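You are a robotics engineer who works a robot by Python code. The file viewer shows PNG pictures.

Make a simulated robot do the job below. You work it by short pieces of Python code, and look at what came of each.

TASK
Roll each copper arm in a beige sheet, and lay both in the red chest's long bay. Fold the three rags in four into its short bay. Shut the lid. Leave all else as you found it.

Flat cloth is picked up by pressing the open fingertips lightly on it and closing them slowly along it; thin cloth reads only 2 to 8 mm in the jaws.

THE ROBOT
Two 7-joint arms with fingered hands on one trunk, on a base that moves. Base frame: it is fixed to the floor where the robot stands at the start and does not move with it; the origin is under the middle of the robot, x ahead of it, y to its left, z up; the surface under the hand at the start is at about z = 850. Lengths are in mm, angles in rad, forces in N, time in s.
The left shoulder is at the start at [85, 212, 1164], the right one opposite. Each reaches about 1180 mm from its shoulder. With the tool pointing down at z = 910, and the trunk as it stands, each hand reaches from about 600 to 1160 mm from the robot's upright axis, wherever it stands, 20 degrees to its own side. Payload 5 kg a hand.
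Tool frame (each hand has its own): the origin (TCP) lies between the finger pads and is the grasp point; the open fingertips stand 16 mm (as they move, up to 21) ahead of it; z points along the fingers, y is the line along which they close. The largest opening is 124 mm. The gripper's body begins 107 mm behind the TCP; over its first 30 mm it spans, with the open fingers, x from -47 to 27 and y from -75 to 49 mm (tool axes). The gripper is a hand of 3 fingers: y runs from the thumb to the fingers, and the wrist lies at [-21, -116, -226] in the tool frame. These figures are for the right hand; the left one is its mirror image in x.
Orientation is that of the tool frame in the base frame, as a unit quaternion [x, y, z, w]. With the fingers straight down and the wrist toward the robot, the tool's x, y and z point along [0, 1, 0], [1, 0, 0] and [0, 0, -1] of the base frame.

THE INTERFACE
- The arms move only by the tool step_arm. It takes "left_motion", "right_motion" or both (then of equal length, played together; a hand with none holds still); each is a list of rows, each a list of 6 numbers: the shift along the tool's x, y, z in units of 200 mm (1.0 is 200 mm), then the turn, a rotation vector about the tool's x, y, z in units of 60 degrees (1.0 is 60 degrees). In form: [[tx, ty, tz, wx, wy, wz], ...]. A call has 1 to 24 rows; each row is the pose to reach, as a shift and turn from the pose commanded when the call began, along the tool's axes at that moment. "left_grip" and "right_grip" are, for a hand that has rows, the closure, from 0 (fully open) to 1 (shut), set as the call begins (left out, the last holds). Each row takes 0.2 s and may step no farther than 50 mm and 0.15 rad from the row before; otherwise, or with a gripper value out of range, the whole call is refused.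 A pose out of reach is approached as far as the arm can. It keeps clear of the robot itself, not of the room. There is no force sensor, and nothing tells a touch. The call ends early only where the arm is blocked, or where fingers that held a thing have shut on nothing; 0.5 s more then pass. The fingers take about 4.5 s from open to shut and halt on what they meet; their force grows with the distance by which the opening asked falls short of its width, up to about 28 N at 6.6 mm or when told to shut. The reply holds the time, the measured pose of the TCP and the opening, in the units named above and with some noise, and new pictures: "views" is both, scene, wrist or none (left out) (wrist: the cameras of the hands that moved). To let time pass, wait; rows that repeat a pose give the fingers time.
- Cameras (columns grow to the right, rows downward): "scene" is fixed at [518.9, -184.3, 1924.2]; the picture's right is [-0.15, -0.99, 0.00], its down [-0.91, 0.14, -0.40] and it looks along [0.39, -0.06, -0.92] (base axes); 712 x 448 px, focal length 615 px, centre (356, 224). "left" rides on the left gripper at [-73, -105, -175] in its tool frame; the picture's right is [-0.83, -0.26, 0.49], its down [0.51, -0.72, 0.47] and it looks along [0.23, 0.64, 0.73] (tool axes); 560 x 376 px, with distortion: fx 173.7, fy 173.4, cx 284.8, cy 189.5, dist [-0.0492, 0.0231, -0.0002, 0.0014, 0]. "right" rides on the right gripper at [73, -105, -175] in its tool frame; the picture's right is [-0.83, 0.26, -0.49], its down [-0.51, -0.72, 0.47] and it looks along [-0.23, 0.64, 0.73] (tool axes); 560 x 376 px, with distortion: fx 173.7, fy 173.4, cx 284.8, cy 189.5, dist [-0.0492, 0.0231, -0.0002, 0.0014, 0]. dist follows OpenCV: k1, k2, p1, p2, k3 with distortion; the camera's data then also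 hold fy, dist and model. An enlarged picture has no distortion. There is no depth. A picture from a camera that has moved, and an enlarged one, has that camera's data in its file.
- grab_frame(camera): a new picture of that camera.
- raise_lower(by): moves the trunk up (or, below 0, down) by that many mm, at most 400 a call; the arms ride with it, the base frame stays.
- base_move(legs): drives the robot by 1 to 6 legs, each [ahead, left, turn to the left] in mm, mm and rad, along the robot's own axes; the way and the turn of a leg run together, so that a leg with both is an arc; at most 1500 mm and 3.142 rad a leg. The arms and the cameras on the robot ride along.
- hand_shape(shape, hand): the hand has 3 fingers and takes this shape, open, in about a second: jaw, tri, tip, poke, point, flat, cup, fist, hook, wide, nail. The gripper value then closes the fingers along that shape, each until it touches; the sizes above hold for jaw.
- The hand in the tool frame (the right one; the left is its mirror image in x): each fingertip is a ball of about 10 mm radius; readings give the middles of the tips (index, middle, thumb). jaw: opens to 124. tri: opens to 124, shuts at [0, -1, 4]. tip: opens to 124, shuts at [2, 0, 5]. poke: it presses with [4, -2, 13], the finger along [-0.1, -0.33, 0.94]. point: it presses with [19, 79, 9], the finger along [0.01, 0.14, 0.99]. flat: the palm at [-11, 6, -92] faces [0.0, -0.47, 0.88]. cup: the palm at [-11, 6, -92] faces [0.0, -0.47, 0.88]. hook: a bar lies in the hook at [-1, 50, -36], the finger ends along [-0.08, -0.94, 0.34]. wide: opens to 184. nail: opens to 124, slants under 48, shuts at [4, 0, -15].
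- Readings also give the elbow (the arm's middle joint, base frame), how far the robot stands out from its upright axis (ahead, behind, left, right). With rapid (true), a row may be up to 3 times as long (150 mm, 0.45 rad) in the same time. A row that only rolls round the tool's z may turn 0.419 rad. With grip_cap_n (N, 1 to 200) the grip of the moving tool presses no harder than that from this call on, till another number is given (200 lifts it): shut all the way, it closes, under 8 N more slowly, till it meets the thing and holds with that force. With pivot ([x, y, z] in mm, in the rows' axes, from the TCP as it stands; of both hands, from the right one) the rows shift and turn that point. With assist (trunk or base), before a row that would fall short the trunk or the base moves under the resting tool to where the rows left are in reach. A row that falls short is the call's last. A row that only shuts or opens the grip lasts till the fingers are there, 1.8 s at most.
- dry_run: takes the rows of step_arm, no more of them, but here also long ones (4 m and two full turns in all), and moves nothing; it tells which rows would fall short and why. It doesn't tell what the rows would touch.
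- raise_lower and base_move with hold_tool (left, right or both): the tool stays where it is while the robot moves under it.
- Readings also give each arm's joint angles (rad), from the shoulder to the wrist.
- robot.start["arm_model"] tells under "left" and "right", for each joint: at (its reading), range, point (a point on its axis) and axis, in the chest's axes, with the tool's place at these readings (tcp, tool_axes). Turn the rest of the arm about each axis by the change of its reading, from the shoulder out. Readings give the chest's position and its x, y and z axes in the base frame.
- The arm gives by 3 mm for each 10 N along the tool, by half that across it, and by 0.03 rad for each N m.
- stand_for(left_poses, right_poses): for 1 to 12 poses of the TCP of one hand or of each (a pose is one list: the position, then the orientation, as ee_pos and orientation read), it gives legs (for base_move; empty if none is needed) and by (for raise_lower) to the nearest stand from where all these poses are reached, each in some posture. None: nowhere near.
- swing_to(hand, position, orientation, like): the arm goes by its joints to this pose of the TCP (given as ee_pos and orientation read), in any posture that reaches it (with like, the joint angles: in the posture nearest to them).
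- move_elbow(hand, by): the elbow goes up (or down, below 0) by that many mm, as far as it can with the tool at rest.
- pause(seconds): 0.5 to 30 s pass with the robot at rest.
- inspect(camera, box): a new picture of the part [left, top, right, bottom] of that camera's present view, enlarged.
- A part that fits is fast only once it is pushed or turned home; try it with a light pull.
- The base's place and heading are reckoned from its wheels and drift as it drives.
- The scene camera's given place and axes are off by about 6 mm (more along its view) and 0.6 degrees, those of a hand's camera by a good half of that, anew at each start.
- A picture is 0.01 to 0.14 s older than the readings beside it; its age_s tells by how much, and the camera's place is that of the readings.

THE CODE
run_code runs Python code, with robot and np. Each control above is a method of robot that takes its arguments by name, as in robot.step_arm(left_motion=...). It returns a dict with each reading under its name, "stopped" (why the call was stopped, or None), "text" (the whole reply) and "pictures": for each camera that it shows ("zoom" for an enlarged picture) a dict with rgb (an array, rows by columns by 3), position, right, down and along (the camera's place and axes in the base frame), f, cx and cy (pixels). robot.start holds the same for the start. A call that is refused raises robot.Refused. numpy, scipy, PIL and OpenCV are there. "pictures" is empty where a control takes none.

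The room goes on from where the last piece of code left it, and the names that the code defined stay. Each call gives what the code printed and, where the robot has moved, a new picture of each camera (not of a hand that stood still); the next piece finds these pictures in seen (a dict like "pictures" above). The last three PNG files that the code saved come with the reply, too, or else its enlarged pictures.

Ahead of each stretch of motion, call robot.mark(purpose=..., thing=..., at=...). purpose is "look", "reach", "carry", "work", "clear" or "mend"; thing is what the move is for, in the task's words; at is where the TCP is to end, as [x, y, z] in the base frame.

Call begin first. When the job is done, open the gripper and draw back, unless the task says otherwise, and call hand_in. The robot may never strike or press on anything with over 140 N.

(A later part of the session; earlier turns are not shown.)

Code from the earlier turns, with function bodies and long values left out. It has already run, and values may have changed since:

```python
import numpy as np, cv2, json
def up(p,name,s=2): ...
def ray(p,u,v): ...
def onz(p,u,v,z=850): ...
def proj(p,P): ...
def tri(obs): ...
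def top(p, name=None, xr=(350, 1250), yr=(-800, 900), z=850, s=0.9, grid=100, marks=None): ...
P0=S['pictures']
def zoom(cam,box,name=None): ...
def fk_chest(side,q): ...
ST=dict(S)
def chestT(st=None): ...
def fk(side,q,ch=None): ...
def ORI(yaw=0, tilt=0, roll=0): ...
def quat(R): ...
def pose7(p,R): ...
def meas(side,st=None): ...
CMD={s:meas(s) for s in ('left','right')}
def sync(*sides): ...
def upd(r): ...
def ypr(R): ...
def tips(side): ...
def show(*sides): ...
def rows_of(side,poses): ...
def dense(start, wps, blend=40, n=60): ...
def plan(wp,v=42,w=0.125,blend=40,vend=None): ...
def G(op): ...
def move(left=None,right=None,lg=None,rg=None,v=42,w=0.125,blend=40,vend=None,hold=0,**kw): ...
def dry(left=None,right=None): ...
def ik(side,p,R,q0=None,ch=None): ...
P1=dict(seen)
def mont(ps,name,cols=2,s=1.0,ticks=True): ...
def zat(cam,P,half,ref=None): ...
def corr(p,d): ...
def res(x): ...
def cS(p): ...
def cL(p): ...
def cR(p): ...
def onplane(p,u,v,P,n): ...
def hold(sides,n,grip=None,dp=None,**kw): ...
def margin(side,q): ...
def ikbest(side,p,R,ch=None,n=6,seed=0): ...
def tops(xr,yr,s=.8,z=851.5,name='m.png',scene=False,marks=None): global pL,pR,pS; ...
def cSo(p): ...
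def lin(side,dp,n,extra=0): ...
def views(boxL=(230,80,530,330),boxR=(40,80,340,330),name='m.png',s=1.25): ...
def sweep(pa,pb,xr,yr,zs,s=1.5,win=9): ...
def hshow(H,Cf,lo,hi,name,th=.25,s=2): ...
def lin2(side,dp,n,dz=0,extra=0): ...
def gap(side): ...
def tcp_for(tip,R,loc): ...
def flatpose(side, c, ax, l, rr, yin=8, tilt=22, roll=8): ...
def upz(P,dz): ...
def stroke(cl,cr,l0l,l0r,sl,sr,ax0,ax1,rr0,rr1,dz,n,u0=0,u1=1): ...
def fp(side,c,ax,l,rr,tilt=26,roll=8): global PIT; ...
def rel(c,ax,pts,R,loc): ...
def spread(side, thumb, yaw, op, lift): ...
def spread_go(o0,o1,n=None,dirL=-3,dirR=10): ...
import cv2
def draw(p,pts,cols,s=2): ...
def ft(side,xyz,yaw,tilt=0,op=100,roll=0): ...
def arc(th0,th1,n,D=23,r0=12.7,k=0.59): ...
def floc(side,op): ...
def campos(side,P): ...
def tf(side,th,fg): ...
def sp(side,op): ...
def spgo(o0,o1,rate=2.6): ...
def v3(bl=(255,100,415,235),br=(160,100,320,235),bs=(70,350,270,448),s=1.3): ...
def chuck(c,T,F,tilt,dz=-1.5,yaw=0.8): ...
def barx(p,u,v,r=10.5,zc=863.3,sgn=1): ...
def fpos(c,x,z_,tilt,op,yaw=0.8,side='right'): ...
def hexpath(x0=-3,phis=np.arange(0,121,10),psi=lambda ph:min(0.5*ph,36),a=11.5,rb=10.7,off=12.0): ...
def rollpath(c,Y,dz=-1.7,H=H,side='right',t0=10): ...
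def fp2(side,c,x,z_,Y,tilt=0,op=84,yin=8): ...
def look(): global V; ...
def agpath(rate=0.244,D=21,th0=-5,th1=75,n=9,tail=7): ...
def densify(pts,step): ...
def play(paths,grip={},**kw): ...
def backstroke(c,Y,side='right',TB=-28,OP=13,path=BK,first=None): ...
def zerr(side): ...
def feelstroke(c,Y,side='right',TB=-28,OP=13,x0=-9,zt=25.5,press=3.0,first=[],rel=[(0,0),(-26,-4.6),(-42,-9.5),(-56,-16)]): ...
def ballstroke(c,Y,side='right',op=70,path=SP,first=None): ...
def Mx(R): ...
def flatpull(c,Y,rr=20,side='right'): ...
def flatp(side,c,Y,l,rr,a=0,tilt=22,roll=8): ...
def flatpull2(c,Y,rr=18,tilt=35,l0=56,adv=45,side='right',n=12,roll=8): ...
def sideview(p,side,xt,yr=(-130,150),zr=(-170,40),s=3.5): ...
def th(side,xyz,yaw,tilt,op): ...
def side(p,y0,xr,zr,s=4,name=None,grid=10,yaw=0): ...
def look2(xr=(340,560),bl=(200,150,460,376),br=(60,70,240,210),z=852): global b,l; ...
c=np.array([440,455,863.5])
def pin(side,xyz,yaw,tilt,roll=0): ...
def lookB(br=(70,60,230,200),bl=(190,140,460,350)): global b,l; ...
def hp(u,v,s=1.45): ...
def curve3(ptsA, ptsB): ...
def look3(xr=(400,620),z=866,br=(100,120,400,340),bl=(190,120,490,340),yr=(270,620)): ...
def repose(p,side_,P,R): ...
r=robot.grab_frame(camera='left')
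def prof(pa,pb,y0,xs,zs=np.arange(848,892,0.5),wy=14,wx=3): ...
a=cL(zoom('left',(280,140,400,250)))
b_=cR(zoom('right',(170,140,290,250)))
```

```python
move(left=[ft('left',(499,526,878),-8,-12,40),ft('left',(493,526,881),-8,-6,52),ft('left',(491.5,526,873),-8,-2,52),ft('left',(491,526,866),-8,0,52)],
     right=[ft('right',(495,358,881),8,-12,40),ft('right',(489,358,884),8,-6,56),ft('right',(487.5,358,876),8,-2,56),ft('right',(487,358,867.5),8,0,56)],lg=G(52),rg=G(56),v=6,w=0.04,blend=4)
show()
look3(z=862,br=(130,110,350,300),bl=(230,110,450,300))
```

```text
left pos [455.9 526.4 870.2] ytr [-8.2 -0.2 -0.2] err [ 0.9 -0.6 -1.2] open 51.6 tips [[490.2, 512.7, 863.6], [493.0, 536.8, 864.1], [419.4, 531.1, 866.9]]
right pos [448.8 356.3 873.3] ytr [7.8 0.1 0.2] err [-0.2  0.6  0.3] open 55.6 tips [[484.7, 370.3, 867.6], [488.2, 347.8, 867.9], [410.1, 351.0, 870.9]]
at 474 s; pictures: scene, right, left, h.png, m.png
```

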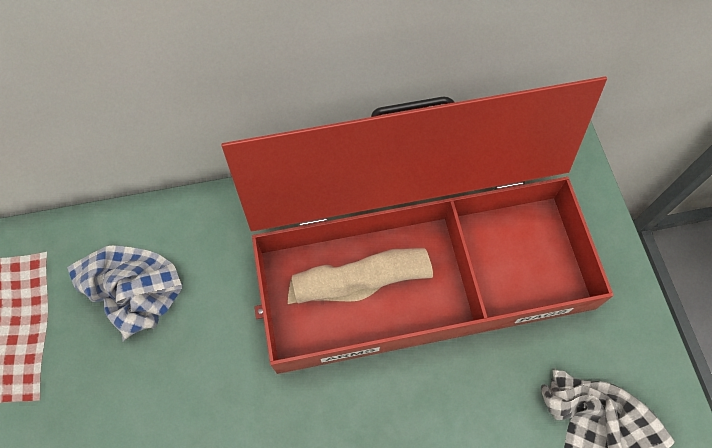

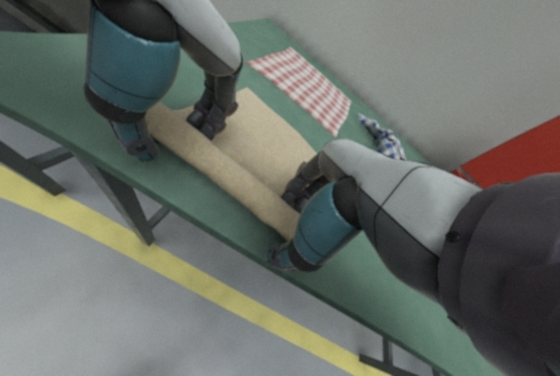

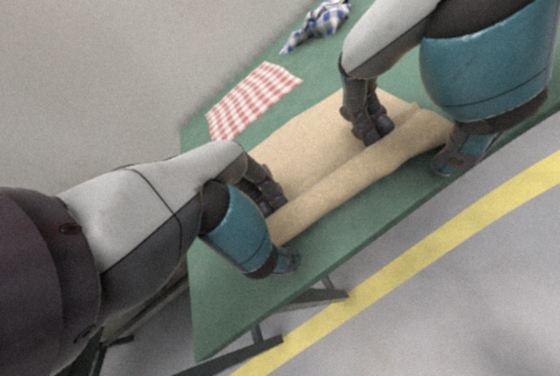

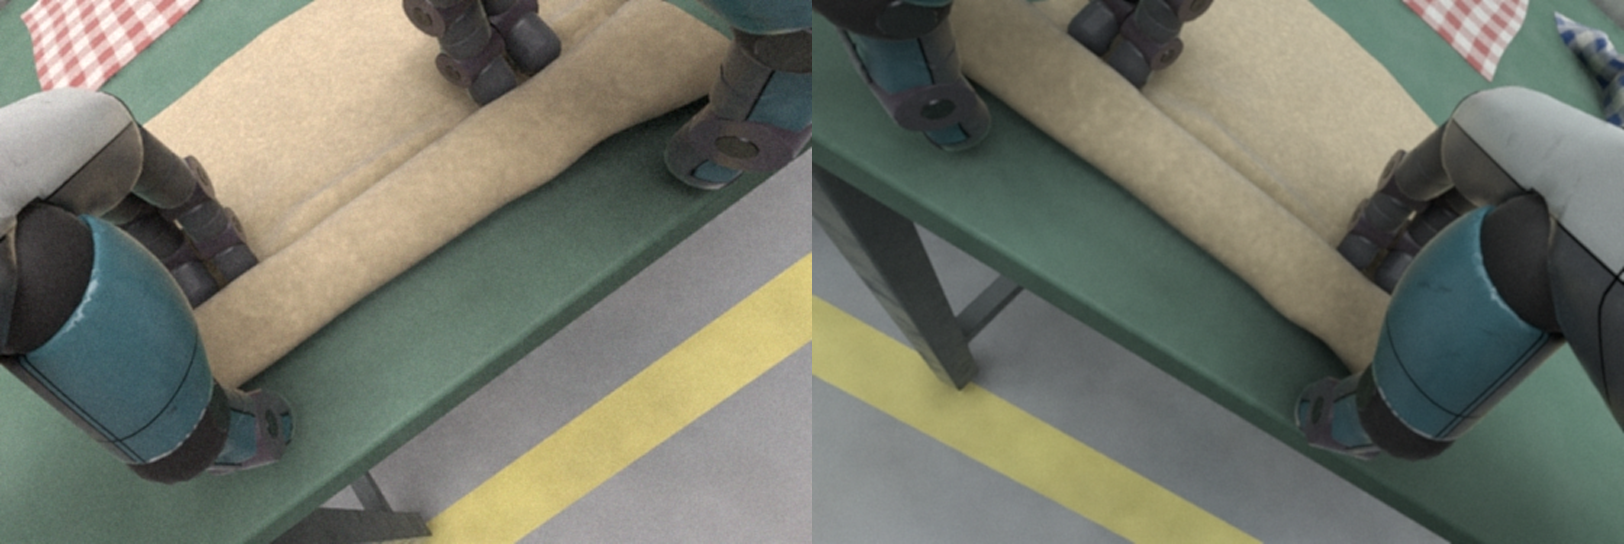

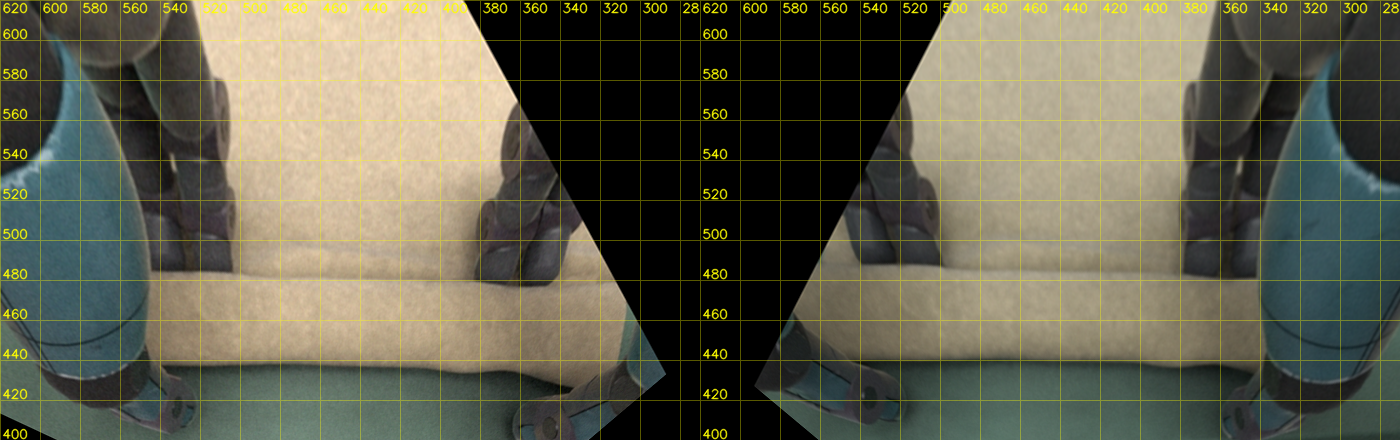

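```python
PL=[ft('left',(490.5,526,866),-8,-2*u,52-22*u) for u in np.linspace(0,1,6)[1:]]
PR_=[ft('right',(486.5,358,867.5),8,-2*u,56-26*u) for u in np.linspace(0,1,6)[1:]]
play({'left':PL,'right':PR_},{'left':G(30),'right':G(30)}); show()
T=[-6,-11,-16,-21,-25,-28,-29]
PL=[ft('left',(491,526,866+0.2*i),-8,t,max(22.5,30-2.5*(i+1))) for i,t in enumerate(T)]
PR_=[ft('right',(487,358,867.5+0.2*i),8,t,max(22.5,30-2.5*(i+1))) for i,t in enumerate(T)]
play({'left':PL[:2],'right':PR_[:2]},{'left':G(26),'right':G(26)})
play({'left':PL[2:],'right':PR_[2:]},{'left':G(22.5),'right':G(22.5)}); show()
look3(z=866,br=(130,110,350,300),bl=(230,110,450,300))
```

```text
left pos [465.8 524.6 871.8] ytr [-8.1 -2.1 -0.3] err [ 0.2 -1.  -0.2] open 24.8 tips [[486.1, 512.5, 865.9], [487.7, 537.0, 865.7], [440.9, 528.1, 871.1]]
right pos [461.6 357.9 875.5] ytr [ 7.8 -1.9  0.1] err [0.  0.2 2. ] open 26.2 tips [[482.5, 370.1, 869.0], [485.0, 345.6, 870.4], [438.6, 354.9, 873.9]]
left pos [475.8 524.2 881. ] ytr [ -8.2 -28.9  -1.3] err [ 1.2 -0.3 -0.8] open 20.0 tips [[488.6, 514.3, 868.3], [491.7, 536.8, 866.8], [458.2, 526.2, 887.9]]
right pos [470.4 359.2 884.1] ytr [  8.2 -28.9   0.9] err [-0.2  0.3  0.7] open 22.4 tips [[483.0, 369.9, 869.9], [487.6, 347.4, 870.1], [450.9, 356.5, 892.1]]
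at 478 s; pictures: scene, right, left, h.png, m.png
```

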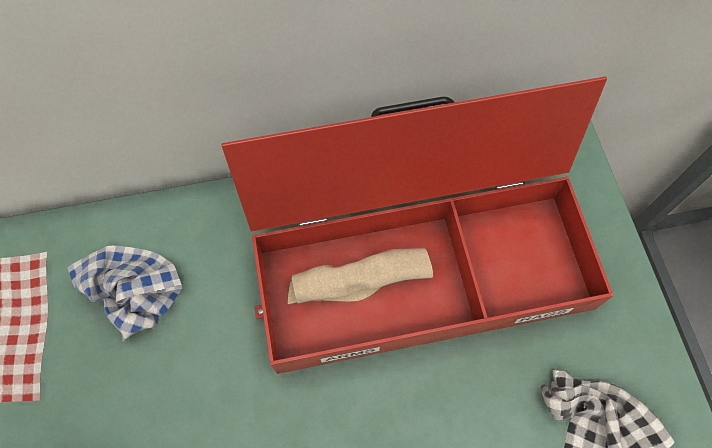

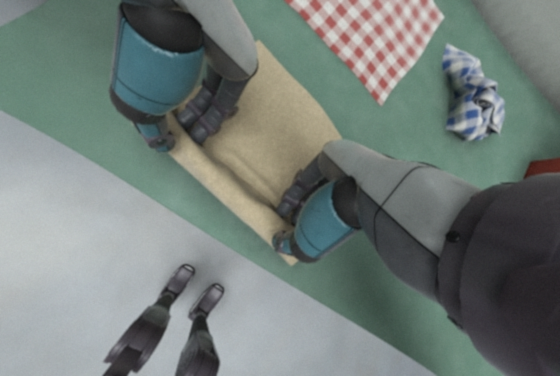

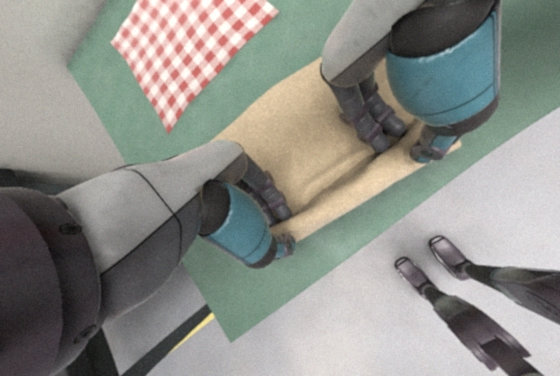

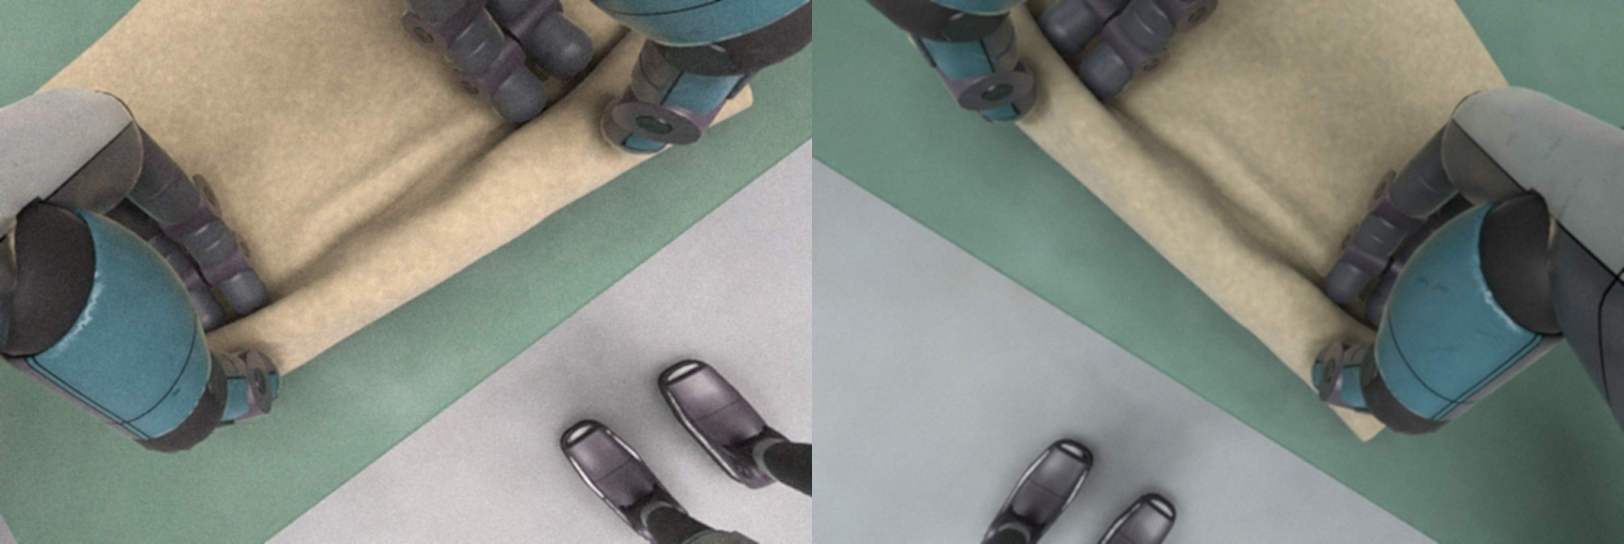

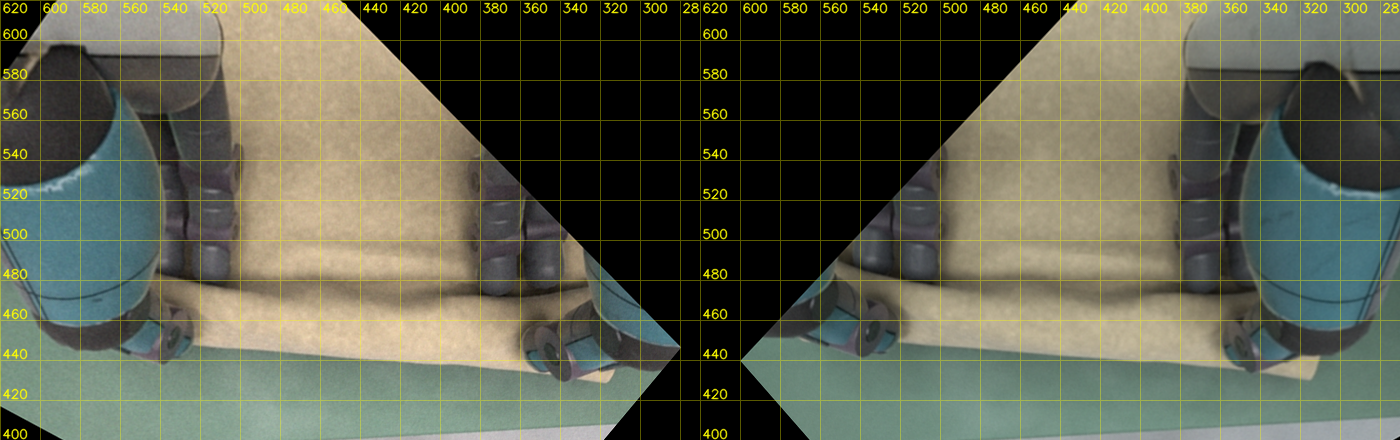

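```python
cl=np.array([463.5-0.3,526,861.7+2.6]); cr=np.array([460.5+1.8,356.5,864.8+0.4])
path=[(-2,24.5,-26),(3,21.3,-21),(10,21,-18),(18,19.7,-15),(26,17,-11),(32,13,-6)]
robot.mark(purpose='work',thing='copper arm in the beige sheet (roll)',at=[515,444,880])
move(left=[th('left',cl+[x,0,z_],-8,t,21) for x,z_,t in path],right=[th('right',cr+[x,0,z_],8,t,22) for x,z_,t in path],v=5.5,w=0.05,blend=2)
show()
look3(z=866,br=(130,110,350,300),bl=(230,110,450,300))
```

```text
left pos [515.2 520.5 886.8] ytr [-7.9 -6.8 -0.3] err [-0.7 -2.9  9.2] open 21.6 tips [[533.2, 510.9, 880.2], [537.9, 533.2, 879.3], [496.3, 522.5, 886.5]]
right pos [515.8 359.6 878.9] ytr [ 8.2 -6.2 -0. ] err [ 0.3 -0.2  0.5] open 20.8 tips [[534.3, 370.7, 870.8], [538.2, 348.2, 870.9], [493.0, 356.5, 878.5]]
at 482 s; pictures: scene, right, left, h.png, m.png
```

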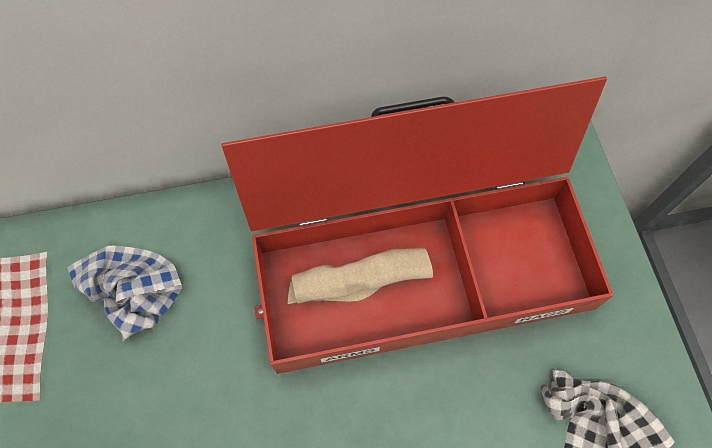

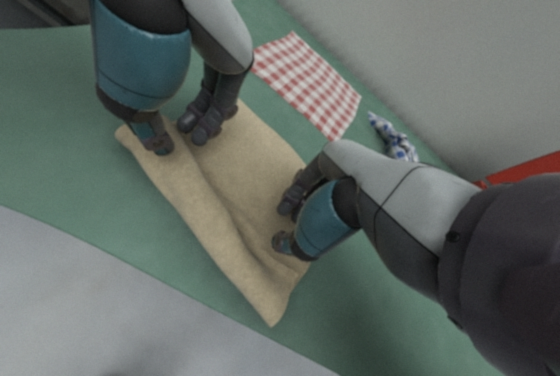

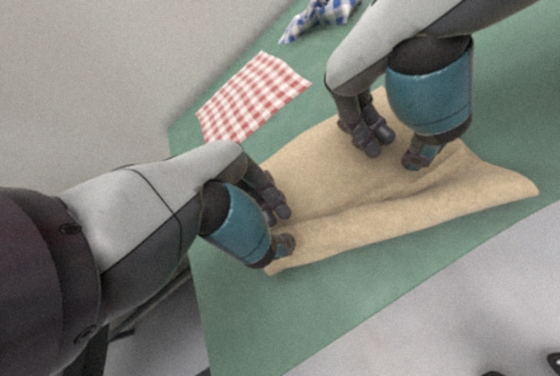

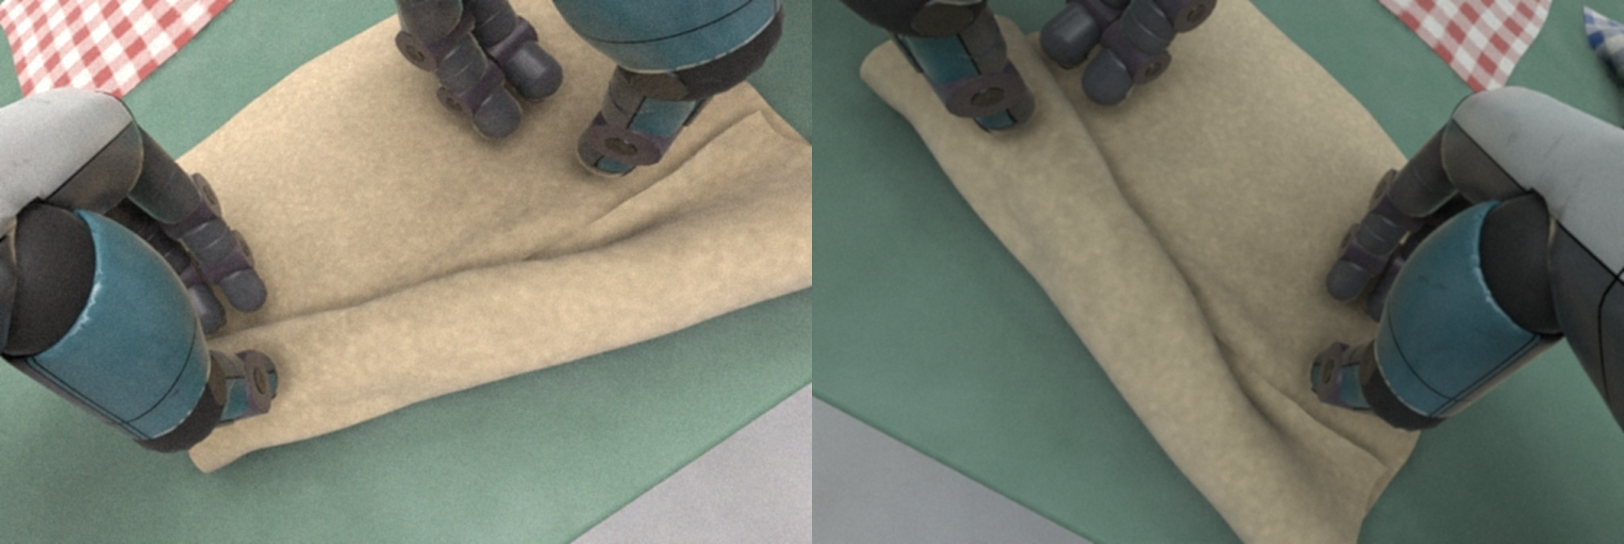

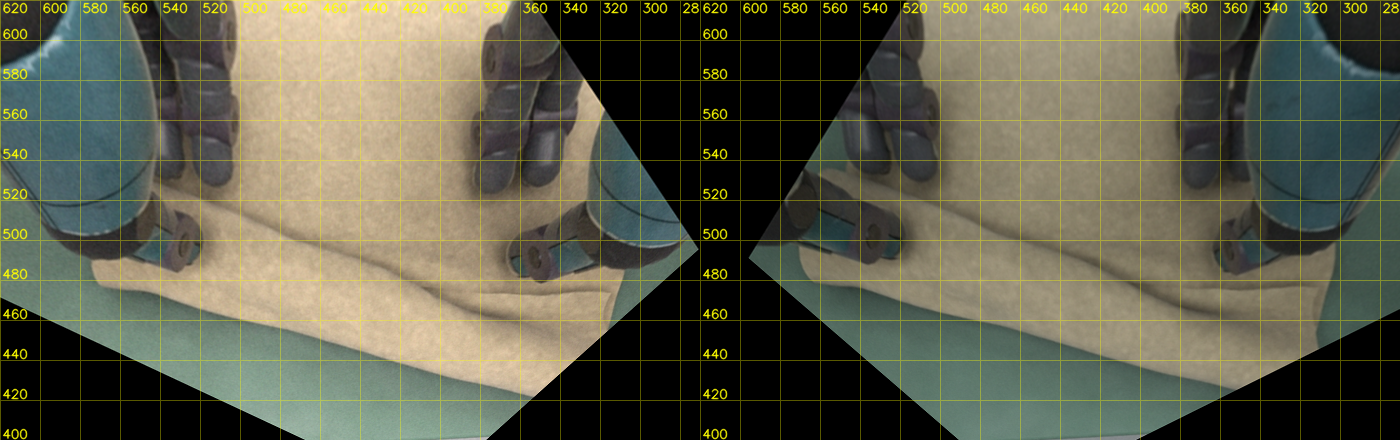

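```python
tops((380,720),(260,620),s=2,z=858)
a1=zoom('left',(300,170,420,260)); a2=zoom('left',(400,120,550,230))
mont([a1,a2],'h.png',s=1.45)
```

```text
at 482 s; pictures: m.png, h.png
```

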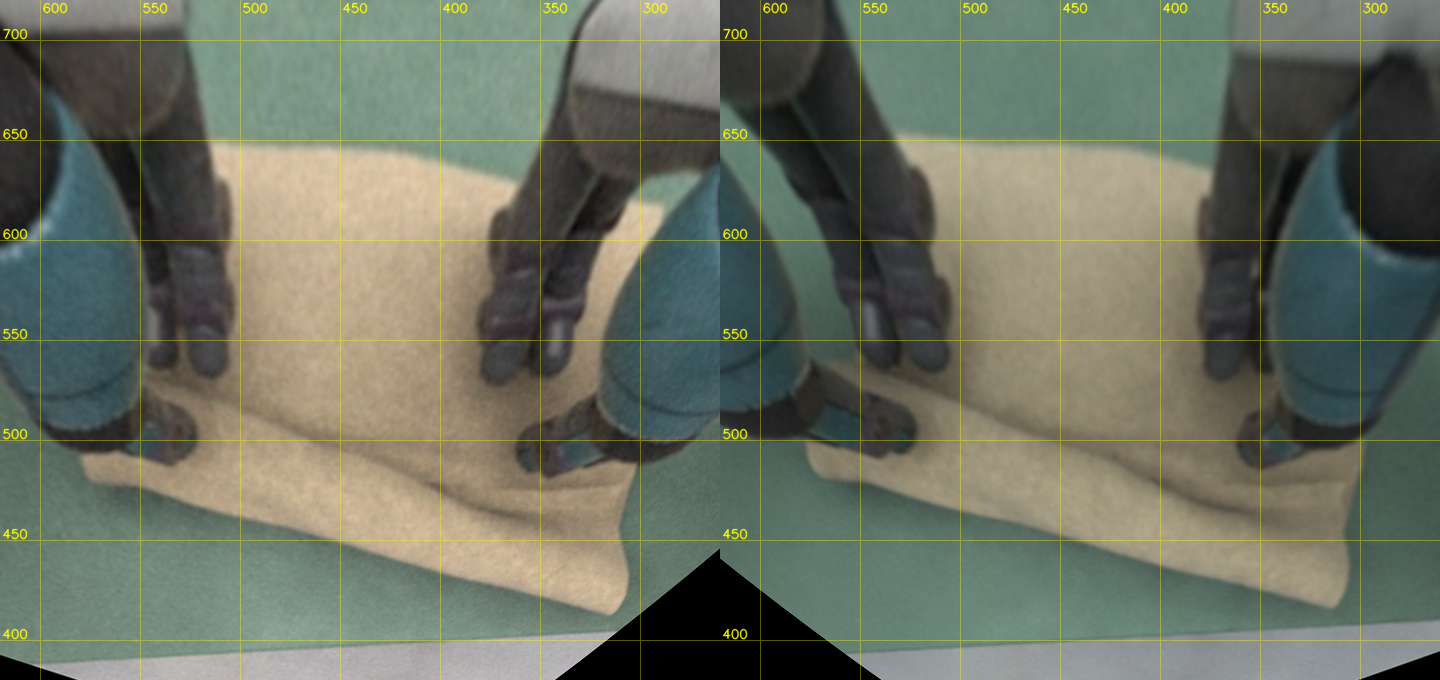

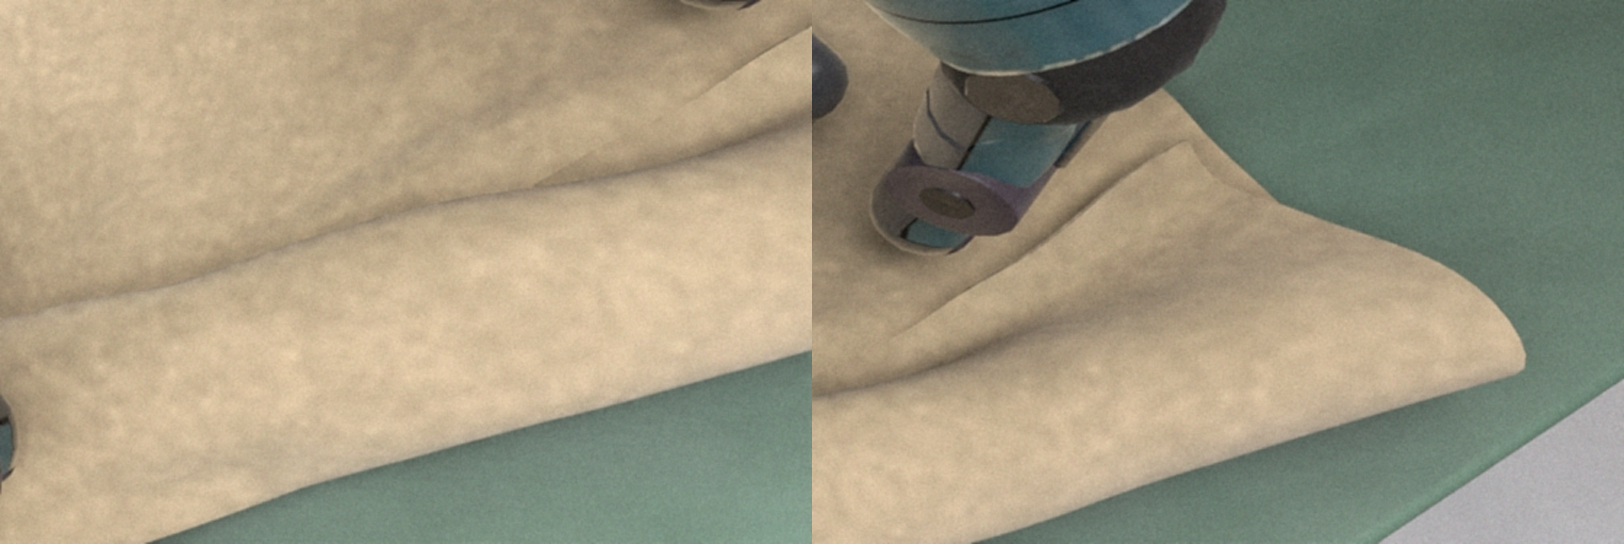

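```python
robot.mark(purpose='reach',thing='right end of the roll',at=[350,385,835])
move(left=[upz(CMD['left'],7)],right=[(np.array([505,352,915.]),ORI(6,0)),(np.array([420,352,935.]),ORI(3,14,4))],v=26,blend=20)
r=upd(robot.hand_shape(shape='flat',hand='right')); print(r['stopped'],ST['right_fingertips'])
Yb=-5; c=np.array([446,372,866.3])
P0=flatp('right',c,Yb,9,34); P1=flatp('right',c,Yb,9,25)
r=robot.dry_run(right_motion=rows_of('right',[P0,P1,flatp('right',c,Yb,60,20,a=50)])); print(r['text'])
show()
```

```text
Traceback (most recent call last):
  File "code205", line 2, in <module>
    move(left=[upz(CMD['left'],7)],right=[(np.array([505,352,915.]),ORI(6,0)),(np.array([420,352,935.]),ORI(3,14,4))],v=26,blend=20)
    ~~~~^^^^^^^^^^^^^^^^^^^^^^^^^^^^^^^^^^^^^^^^^^^^^^^^^^^^^^^^^^^^^^^^^^^^^^^^^^^^^^^^^^^^^^^^^^^^^^^^^^^^^^^^^^^^^^^^^^^^^^^^^^^^
  File "code6", line 77, in move
    pa=plan(wp,v,w,blend,vend)
  File "code6", line 50, in plan
    c=d if c is None else np.maximum(c,d)
                          ~~~~~~~~~~^^^^^
ValueError: operands could not be broadcast together with shapes (60,) (120,)
at 482 s; pictures: none, as the robot has not moved
```

```python
move(left=[upz(CMD['left'],6),upz(CMD['left'],7)],right=[(np.array([505,352,915.]),ORI(6,0)),(np.array([420,352,935.]),ORI(3,14,4))],v=26,blend=20)
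r=upd(robot.hand_shape(shape='flat',hand='right')); print(r['stopped'],ST['right_fingertips'])
Yb=-5; c=np.array([446,372,866.3])
P0=flatp('right',c,Yb,9,34); P1=flatp('right',c,Yb,9,25)
r=robot.dry_run(right_motion=rows_of('right',[P0,P1,flatp('right',c,Yb,60,20,a=50)])); print(r['text'])
show()
```

```text
None [[14.7, 113.4, -24.3], [-15.2, 123.9, -16.6], [55.9, 66.8, -57.2]]
every row is in reach
right fingertips at the last pose, as now bent (base frame): [[545.0, 399.0, 867.0], [556.0, 368.0, 860.0], [493.0, 439.0, 886.0]]
left pos [517.7 521.3 886.9] ytr [-7.9 -6.2 -0.2] err [ 1.8 -2.1  2.3] open 23.8 tips [[535.8, 511.7, 880.5], [540.5, 534.0, 879.6], [496.4, 524.2, 887.5]]
right pos [420.6 351.9 935.2] ytr [ 2.8 13.9  4.2] err [ 0.6 -0.1  0.2] open 119.1 tips [[525.1, 369.8, 984.3], [538.9, 341.2, 977.0], [470.2, 406.0, 1009.2]]
at 486 s; pictures: scene, right
```

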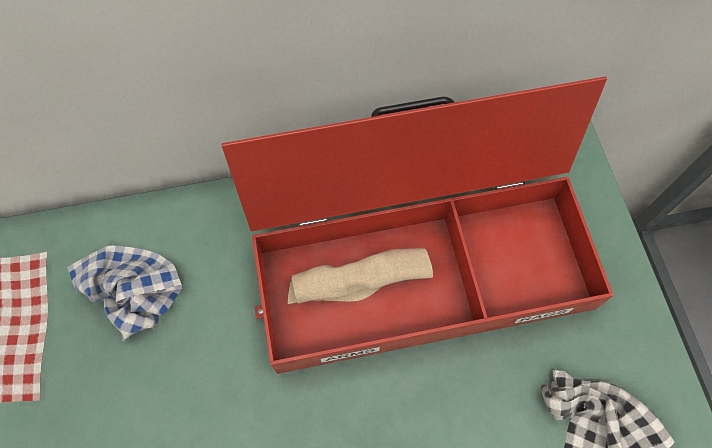

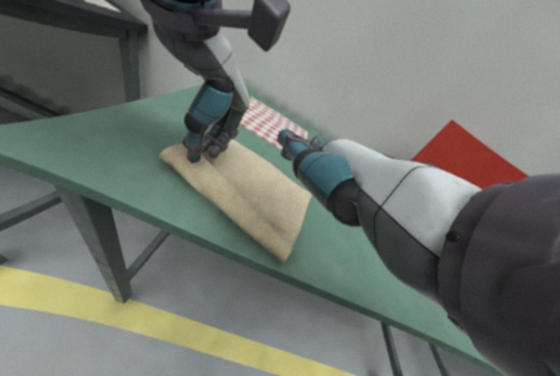

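```python
move(right=[flatp('right',c,Yb,9,60,a=-8),P0],rg=0.0,v=26,blend=20)
show('right'); print(ST['right_fingertips'])
look3(z=866,br=(120,90,380,290),bl=(250,130,560,330))
```

```text
right pos [352.5 405.  829.6] ytr [-5.  22.   8.1] err [-0.3  1.  -0. ] open 119.1 tips [[452.2, 404.5, 900.9], [464.6, 373.3, 895.4], [399.1, 441.3, 914.5]]
[[16.4, 117.6, -30.4], [-14.3, 130.9, -23.9], [50.7, 68.7, -58.3]]
at 488 s; pictures: scene, right, h.png, m.png
```

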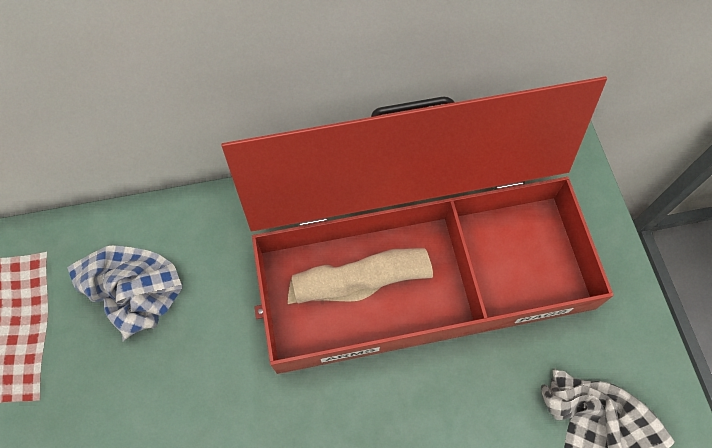

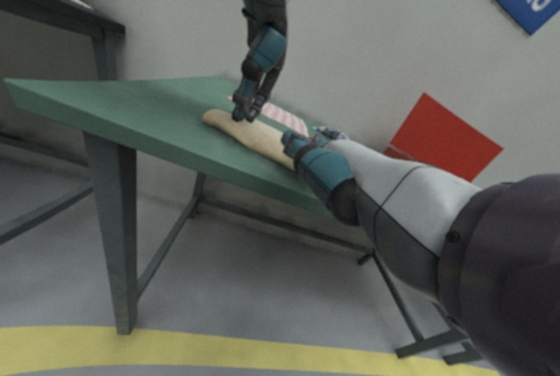

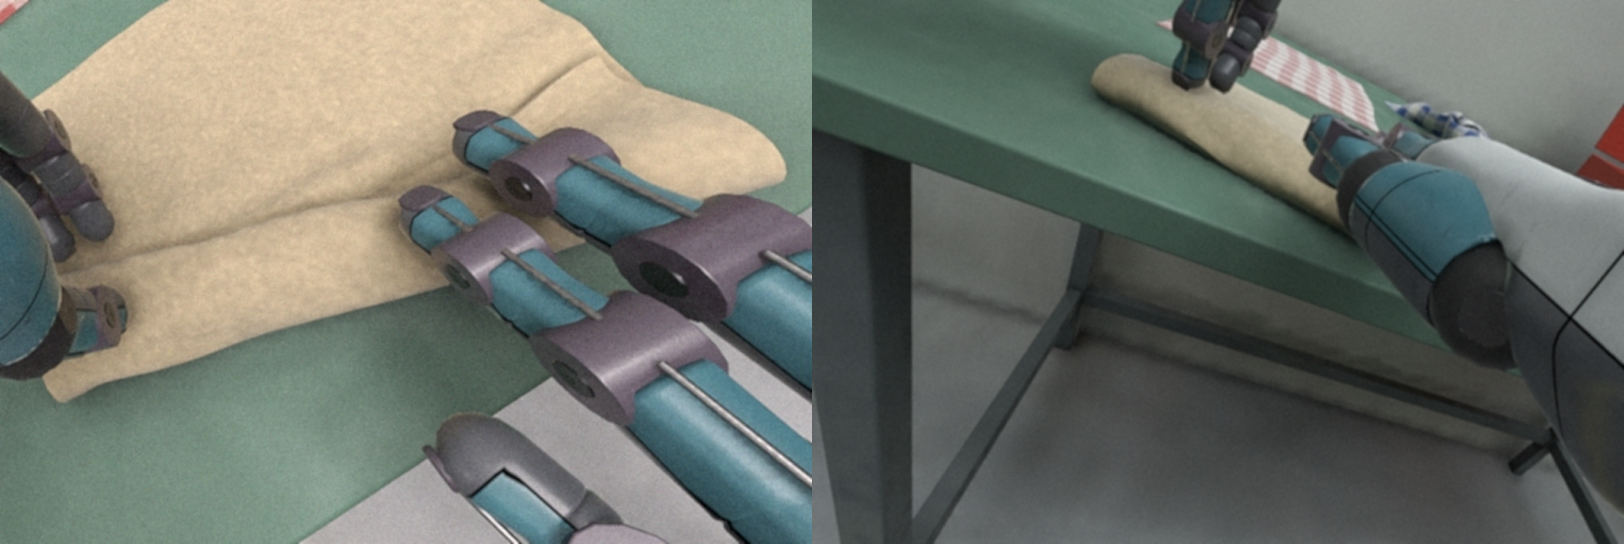

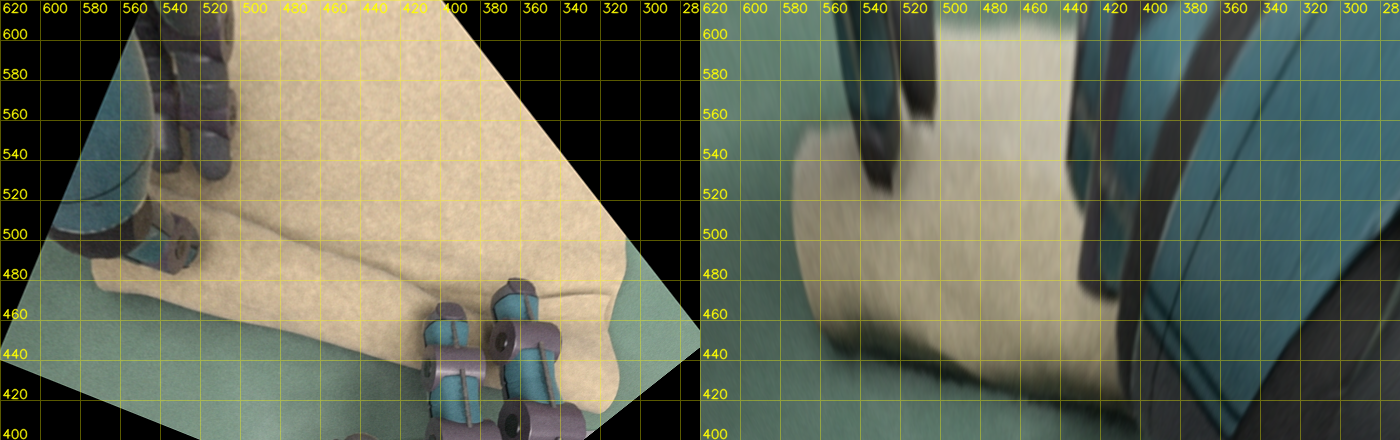

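```python
robot.mark(purpose='work',thing='copper arm in the beige sheet (roll)',at=[400,402,812])
c=np.array([448,372,866.3])
play({'right':[flatp('right',c,Yb,8,27),flatp('right',c,Yb,8,23),flatp('right',c,Yb,8,20.5)]}); show('right')
e=zerr('right'); rr=20.5+np.clip(e-2.2,-3,4); print(rr)
play({'right':[flatp('right',c,Yb,8+d,rr,a=d) for d in (2,5,8.5,12,15,17)]}); show()
look3(z=866,br=(120,90,380,290),bl=(250,130,560,330))
```

```text
right pos [350.8 405.  817.5] ytr [-5.  22.2  8. ] err [0.9 0.7 0.5] open 119.1 tips [[450.2, 404.4, 889.2], [463.7, 372.0, 886.1], [397.2, 441.3, 902.5]]
18.793282239676774
left pos [517.8 522.  887.1] ytr [-7.9 -6.3 -0.1] err [ 1.9 -1.4  2.5] open 22.7 tips [[535.8, 512.4, 880.6], [540.6, 534.7, 879.8], [494.2, 525.6, 886.6]]
right pos [382.1 403.3 811.6] ytr [-4.8 22.6  8.1] err [-0.5  0.9  1.3] open 0.0 tips [[481.2, 403.7, 884.9], [492.4, 371.1, 876.5], [427.7, 439.7, 897.0]]
at 491 s; pictures: scene, right, h.png, m.png
```

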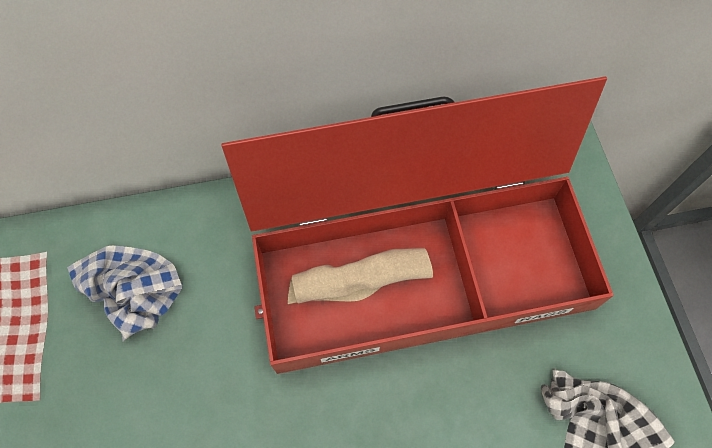

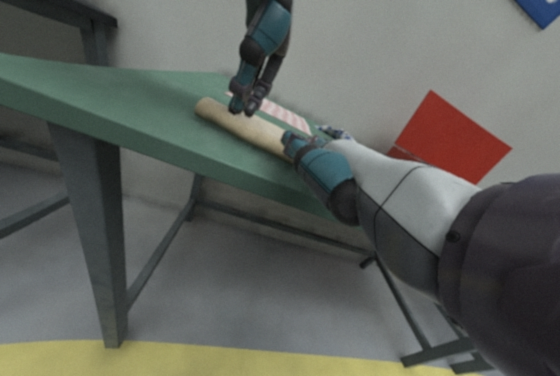

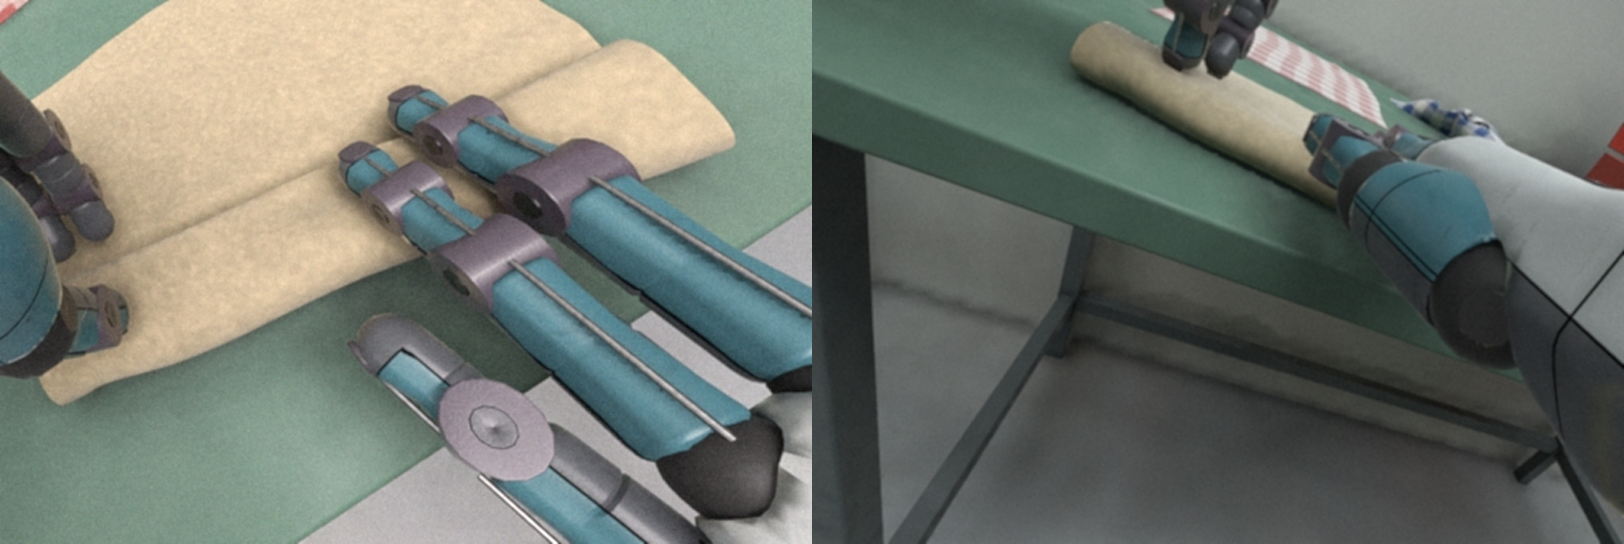

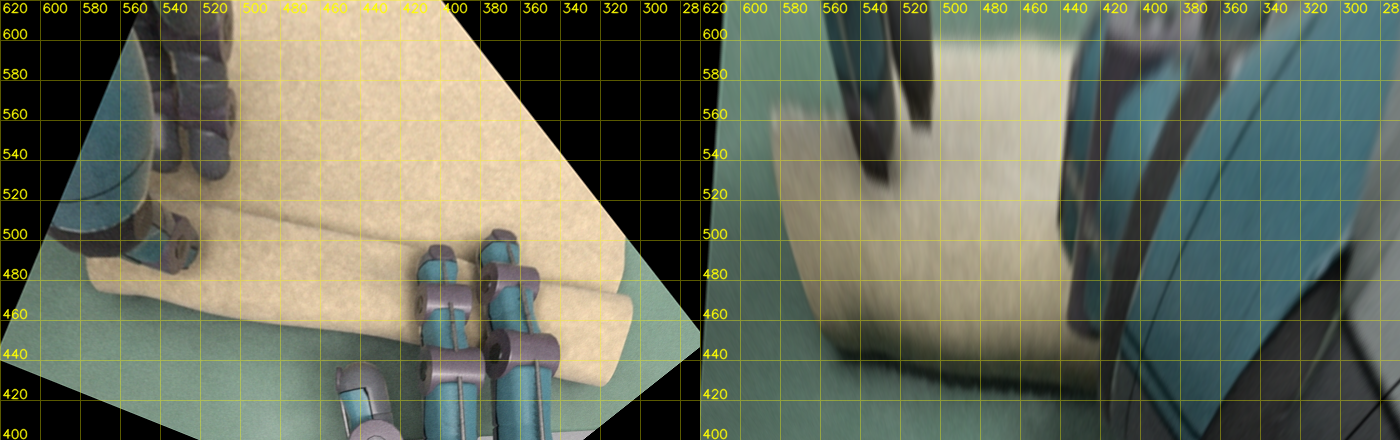

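```python
rr=18.3
ds=[19,22.5,26.5,31,35.5,40,44,47,49]
PL=plan({'left':[(np.array([522,526,915.]),ORI(-9,-6)),(np.array([590,560,945.]),ORI(-18,-8))]},v=14,w=0.05,blend=20)['left']
idx=np.linspace(0,len(PL)-1,len(ds)+1).round().astype(int)[1:]
play({'right':[flatp('right',c,Yb,8+d,rr,a=d) for d in ds],'left':[PL[i] for i in idx]}); show()
look3(z=866,br=(120,90,380,290),bl=(250,130,560,350),xr=(440,680))
```

```text
left pos [591.2 559.  944.4] ytr [-17.9  -7.8  -0.2] err [ 1.2 -1.  -0.6] open 22.4 tips [[607.1, 546.4, 937.5], [615.6, 567.6, 936.5], [569.2, 565.2, 943.6]]
right pos [444.8 399.3 802.2] ytr [-4.7 22.6  8.5] err [-0.   0.7  1.8] open 119.1 tips [[544.2, 398.1, 874.8], [556.3, 366.9, 868.9], [490.5, 438.2, 889.4]]
at 493 s; pictures: scene, right, left, h.png, m.png
```

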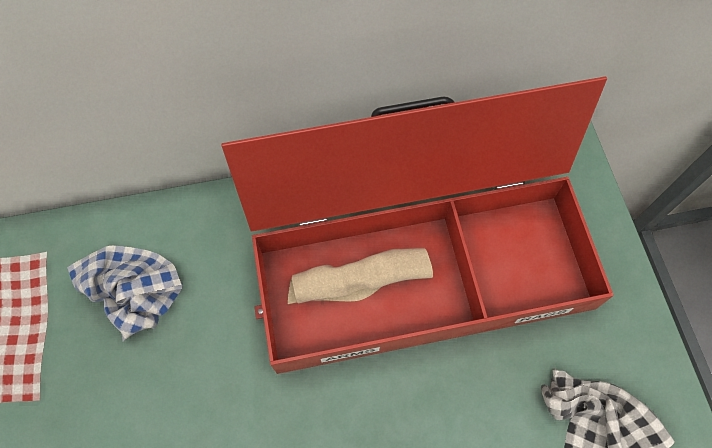

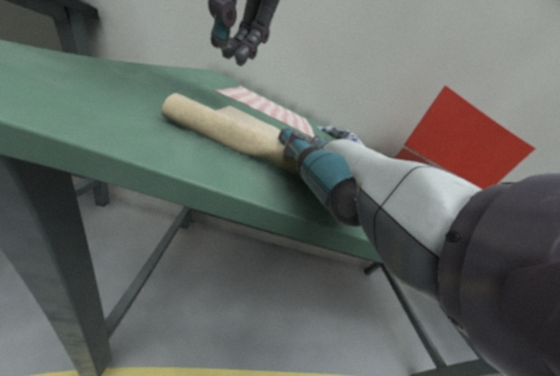

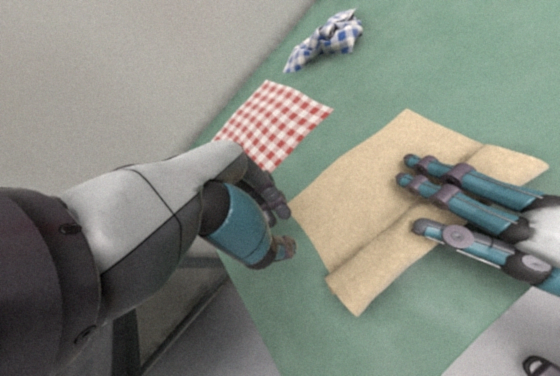

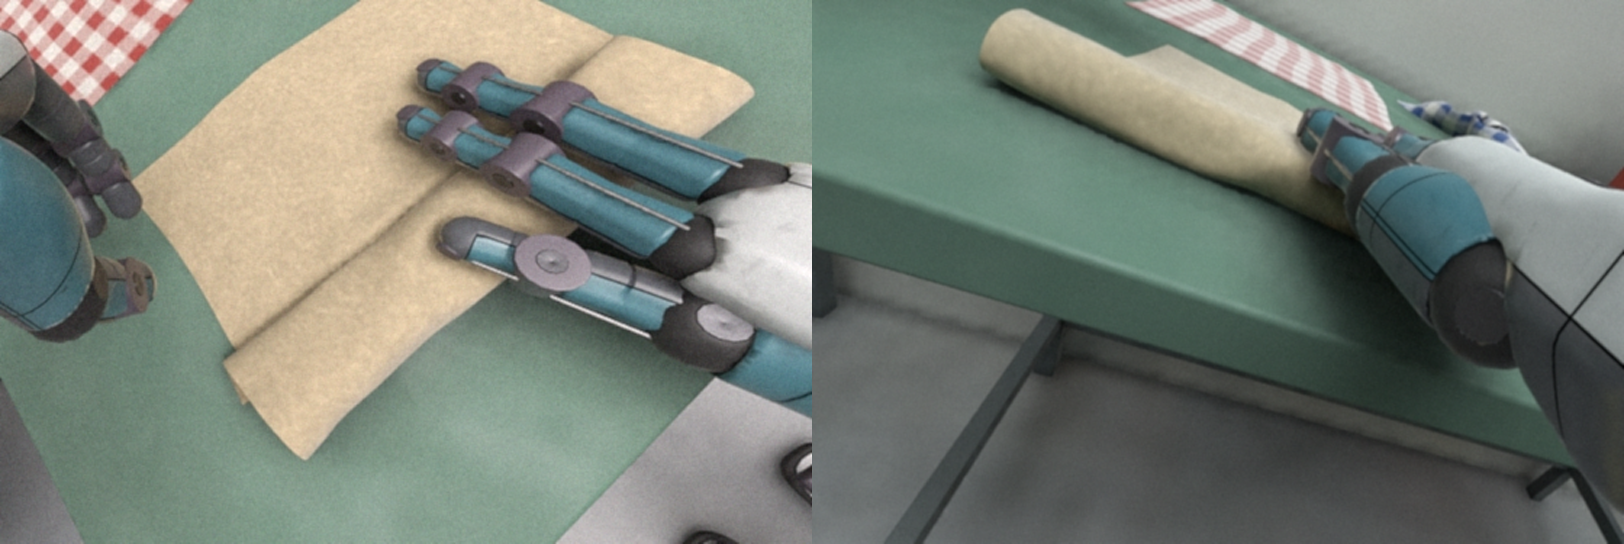

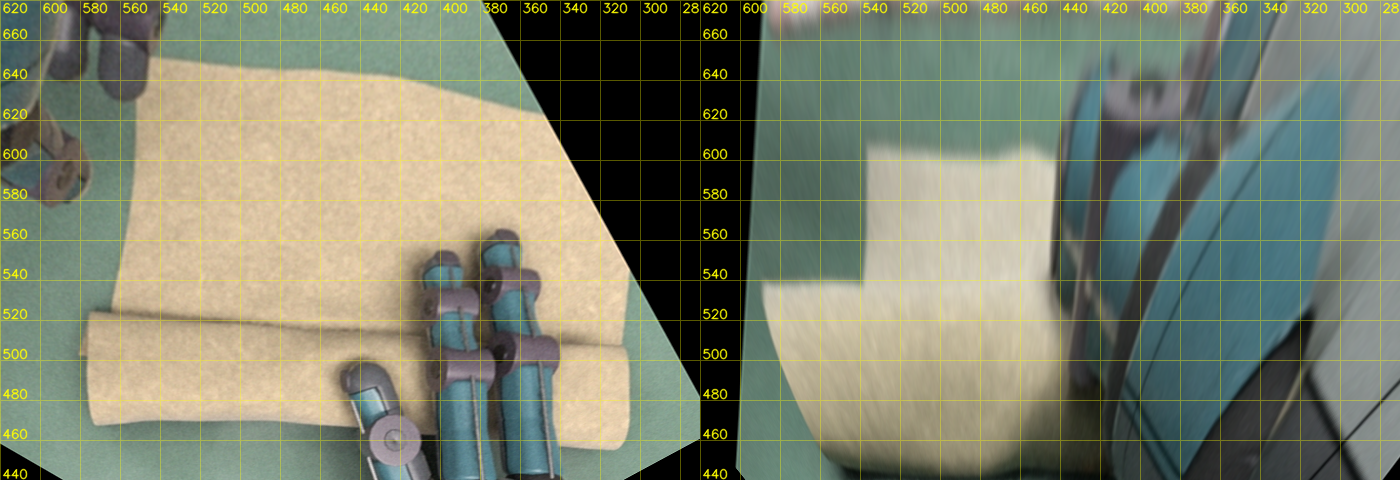

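```python
Yb=-4; c=np.array([484,434,868.5]); TT,RR=27,12
cur=CMD['right']
move(right=[(cur[0]+[-6,4,22],cur[1]),flatp('right',c,Yb,8,42,tilt=TT,roll=RR),flatp('right',c,Yb,8,26,tilt=TT,roll=RR),flatp('right',c,Yb,8,19.5,tilt=TT,roll=RR)],v=24,blend=10,vend=0.2)
show('right'); e=zerr('right'); rr=19.5+np.clip(e-2.0,-2.5,4); print(rr)
play({'right':[flatp('right',c,Yb,8+d,rr,a=d,tilt=TT,roll=RR) for d in (2,5.5,10,15,20,25,30,34)]}); show('right')
look3(z=866,br=(120,90,380,290),bl=(250,110,560,350),xr=(440,680))
```

```text
right pos [391.2 472.1 812.2] ytr [-4.  26.9 12. ] err [0.7 1.2 0.5] open 119.1 tips [[484.6, 466.5, 892.1], [497.6, 435.4, 887.0], [430.5, 504.4, 902.4]]
18.009945933677272
right pos [457.2 468.9 803.4] ytr [-4.  26.9 12. ] err [-0.1  0.8  0.3] open 119.1 tips [[550.6, 463.3, 883.3], [563.1, 432.1, 877.2], [496.5, 501.2, 893.6]]
at 498 s; pictures: scene, right, h.png, m.png
```

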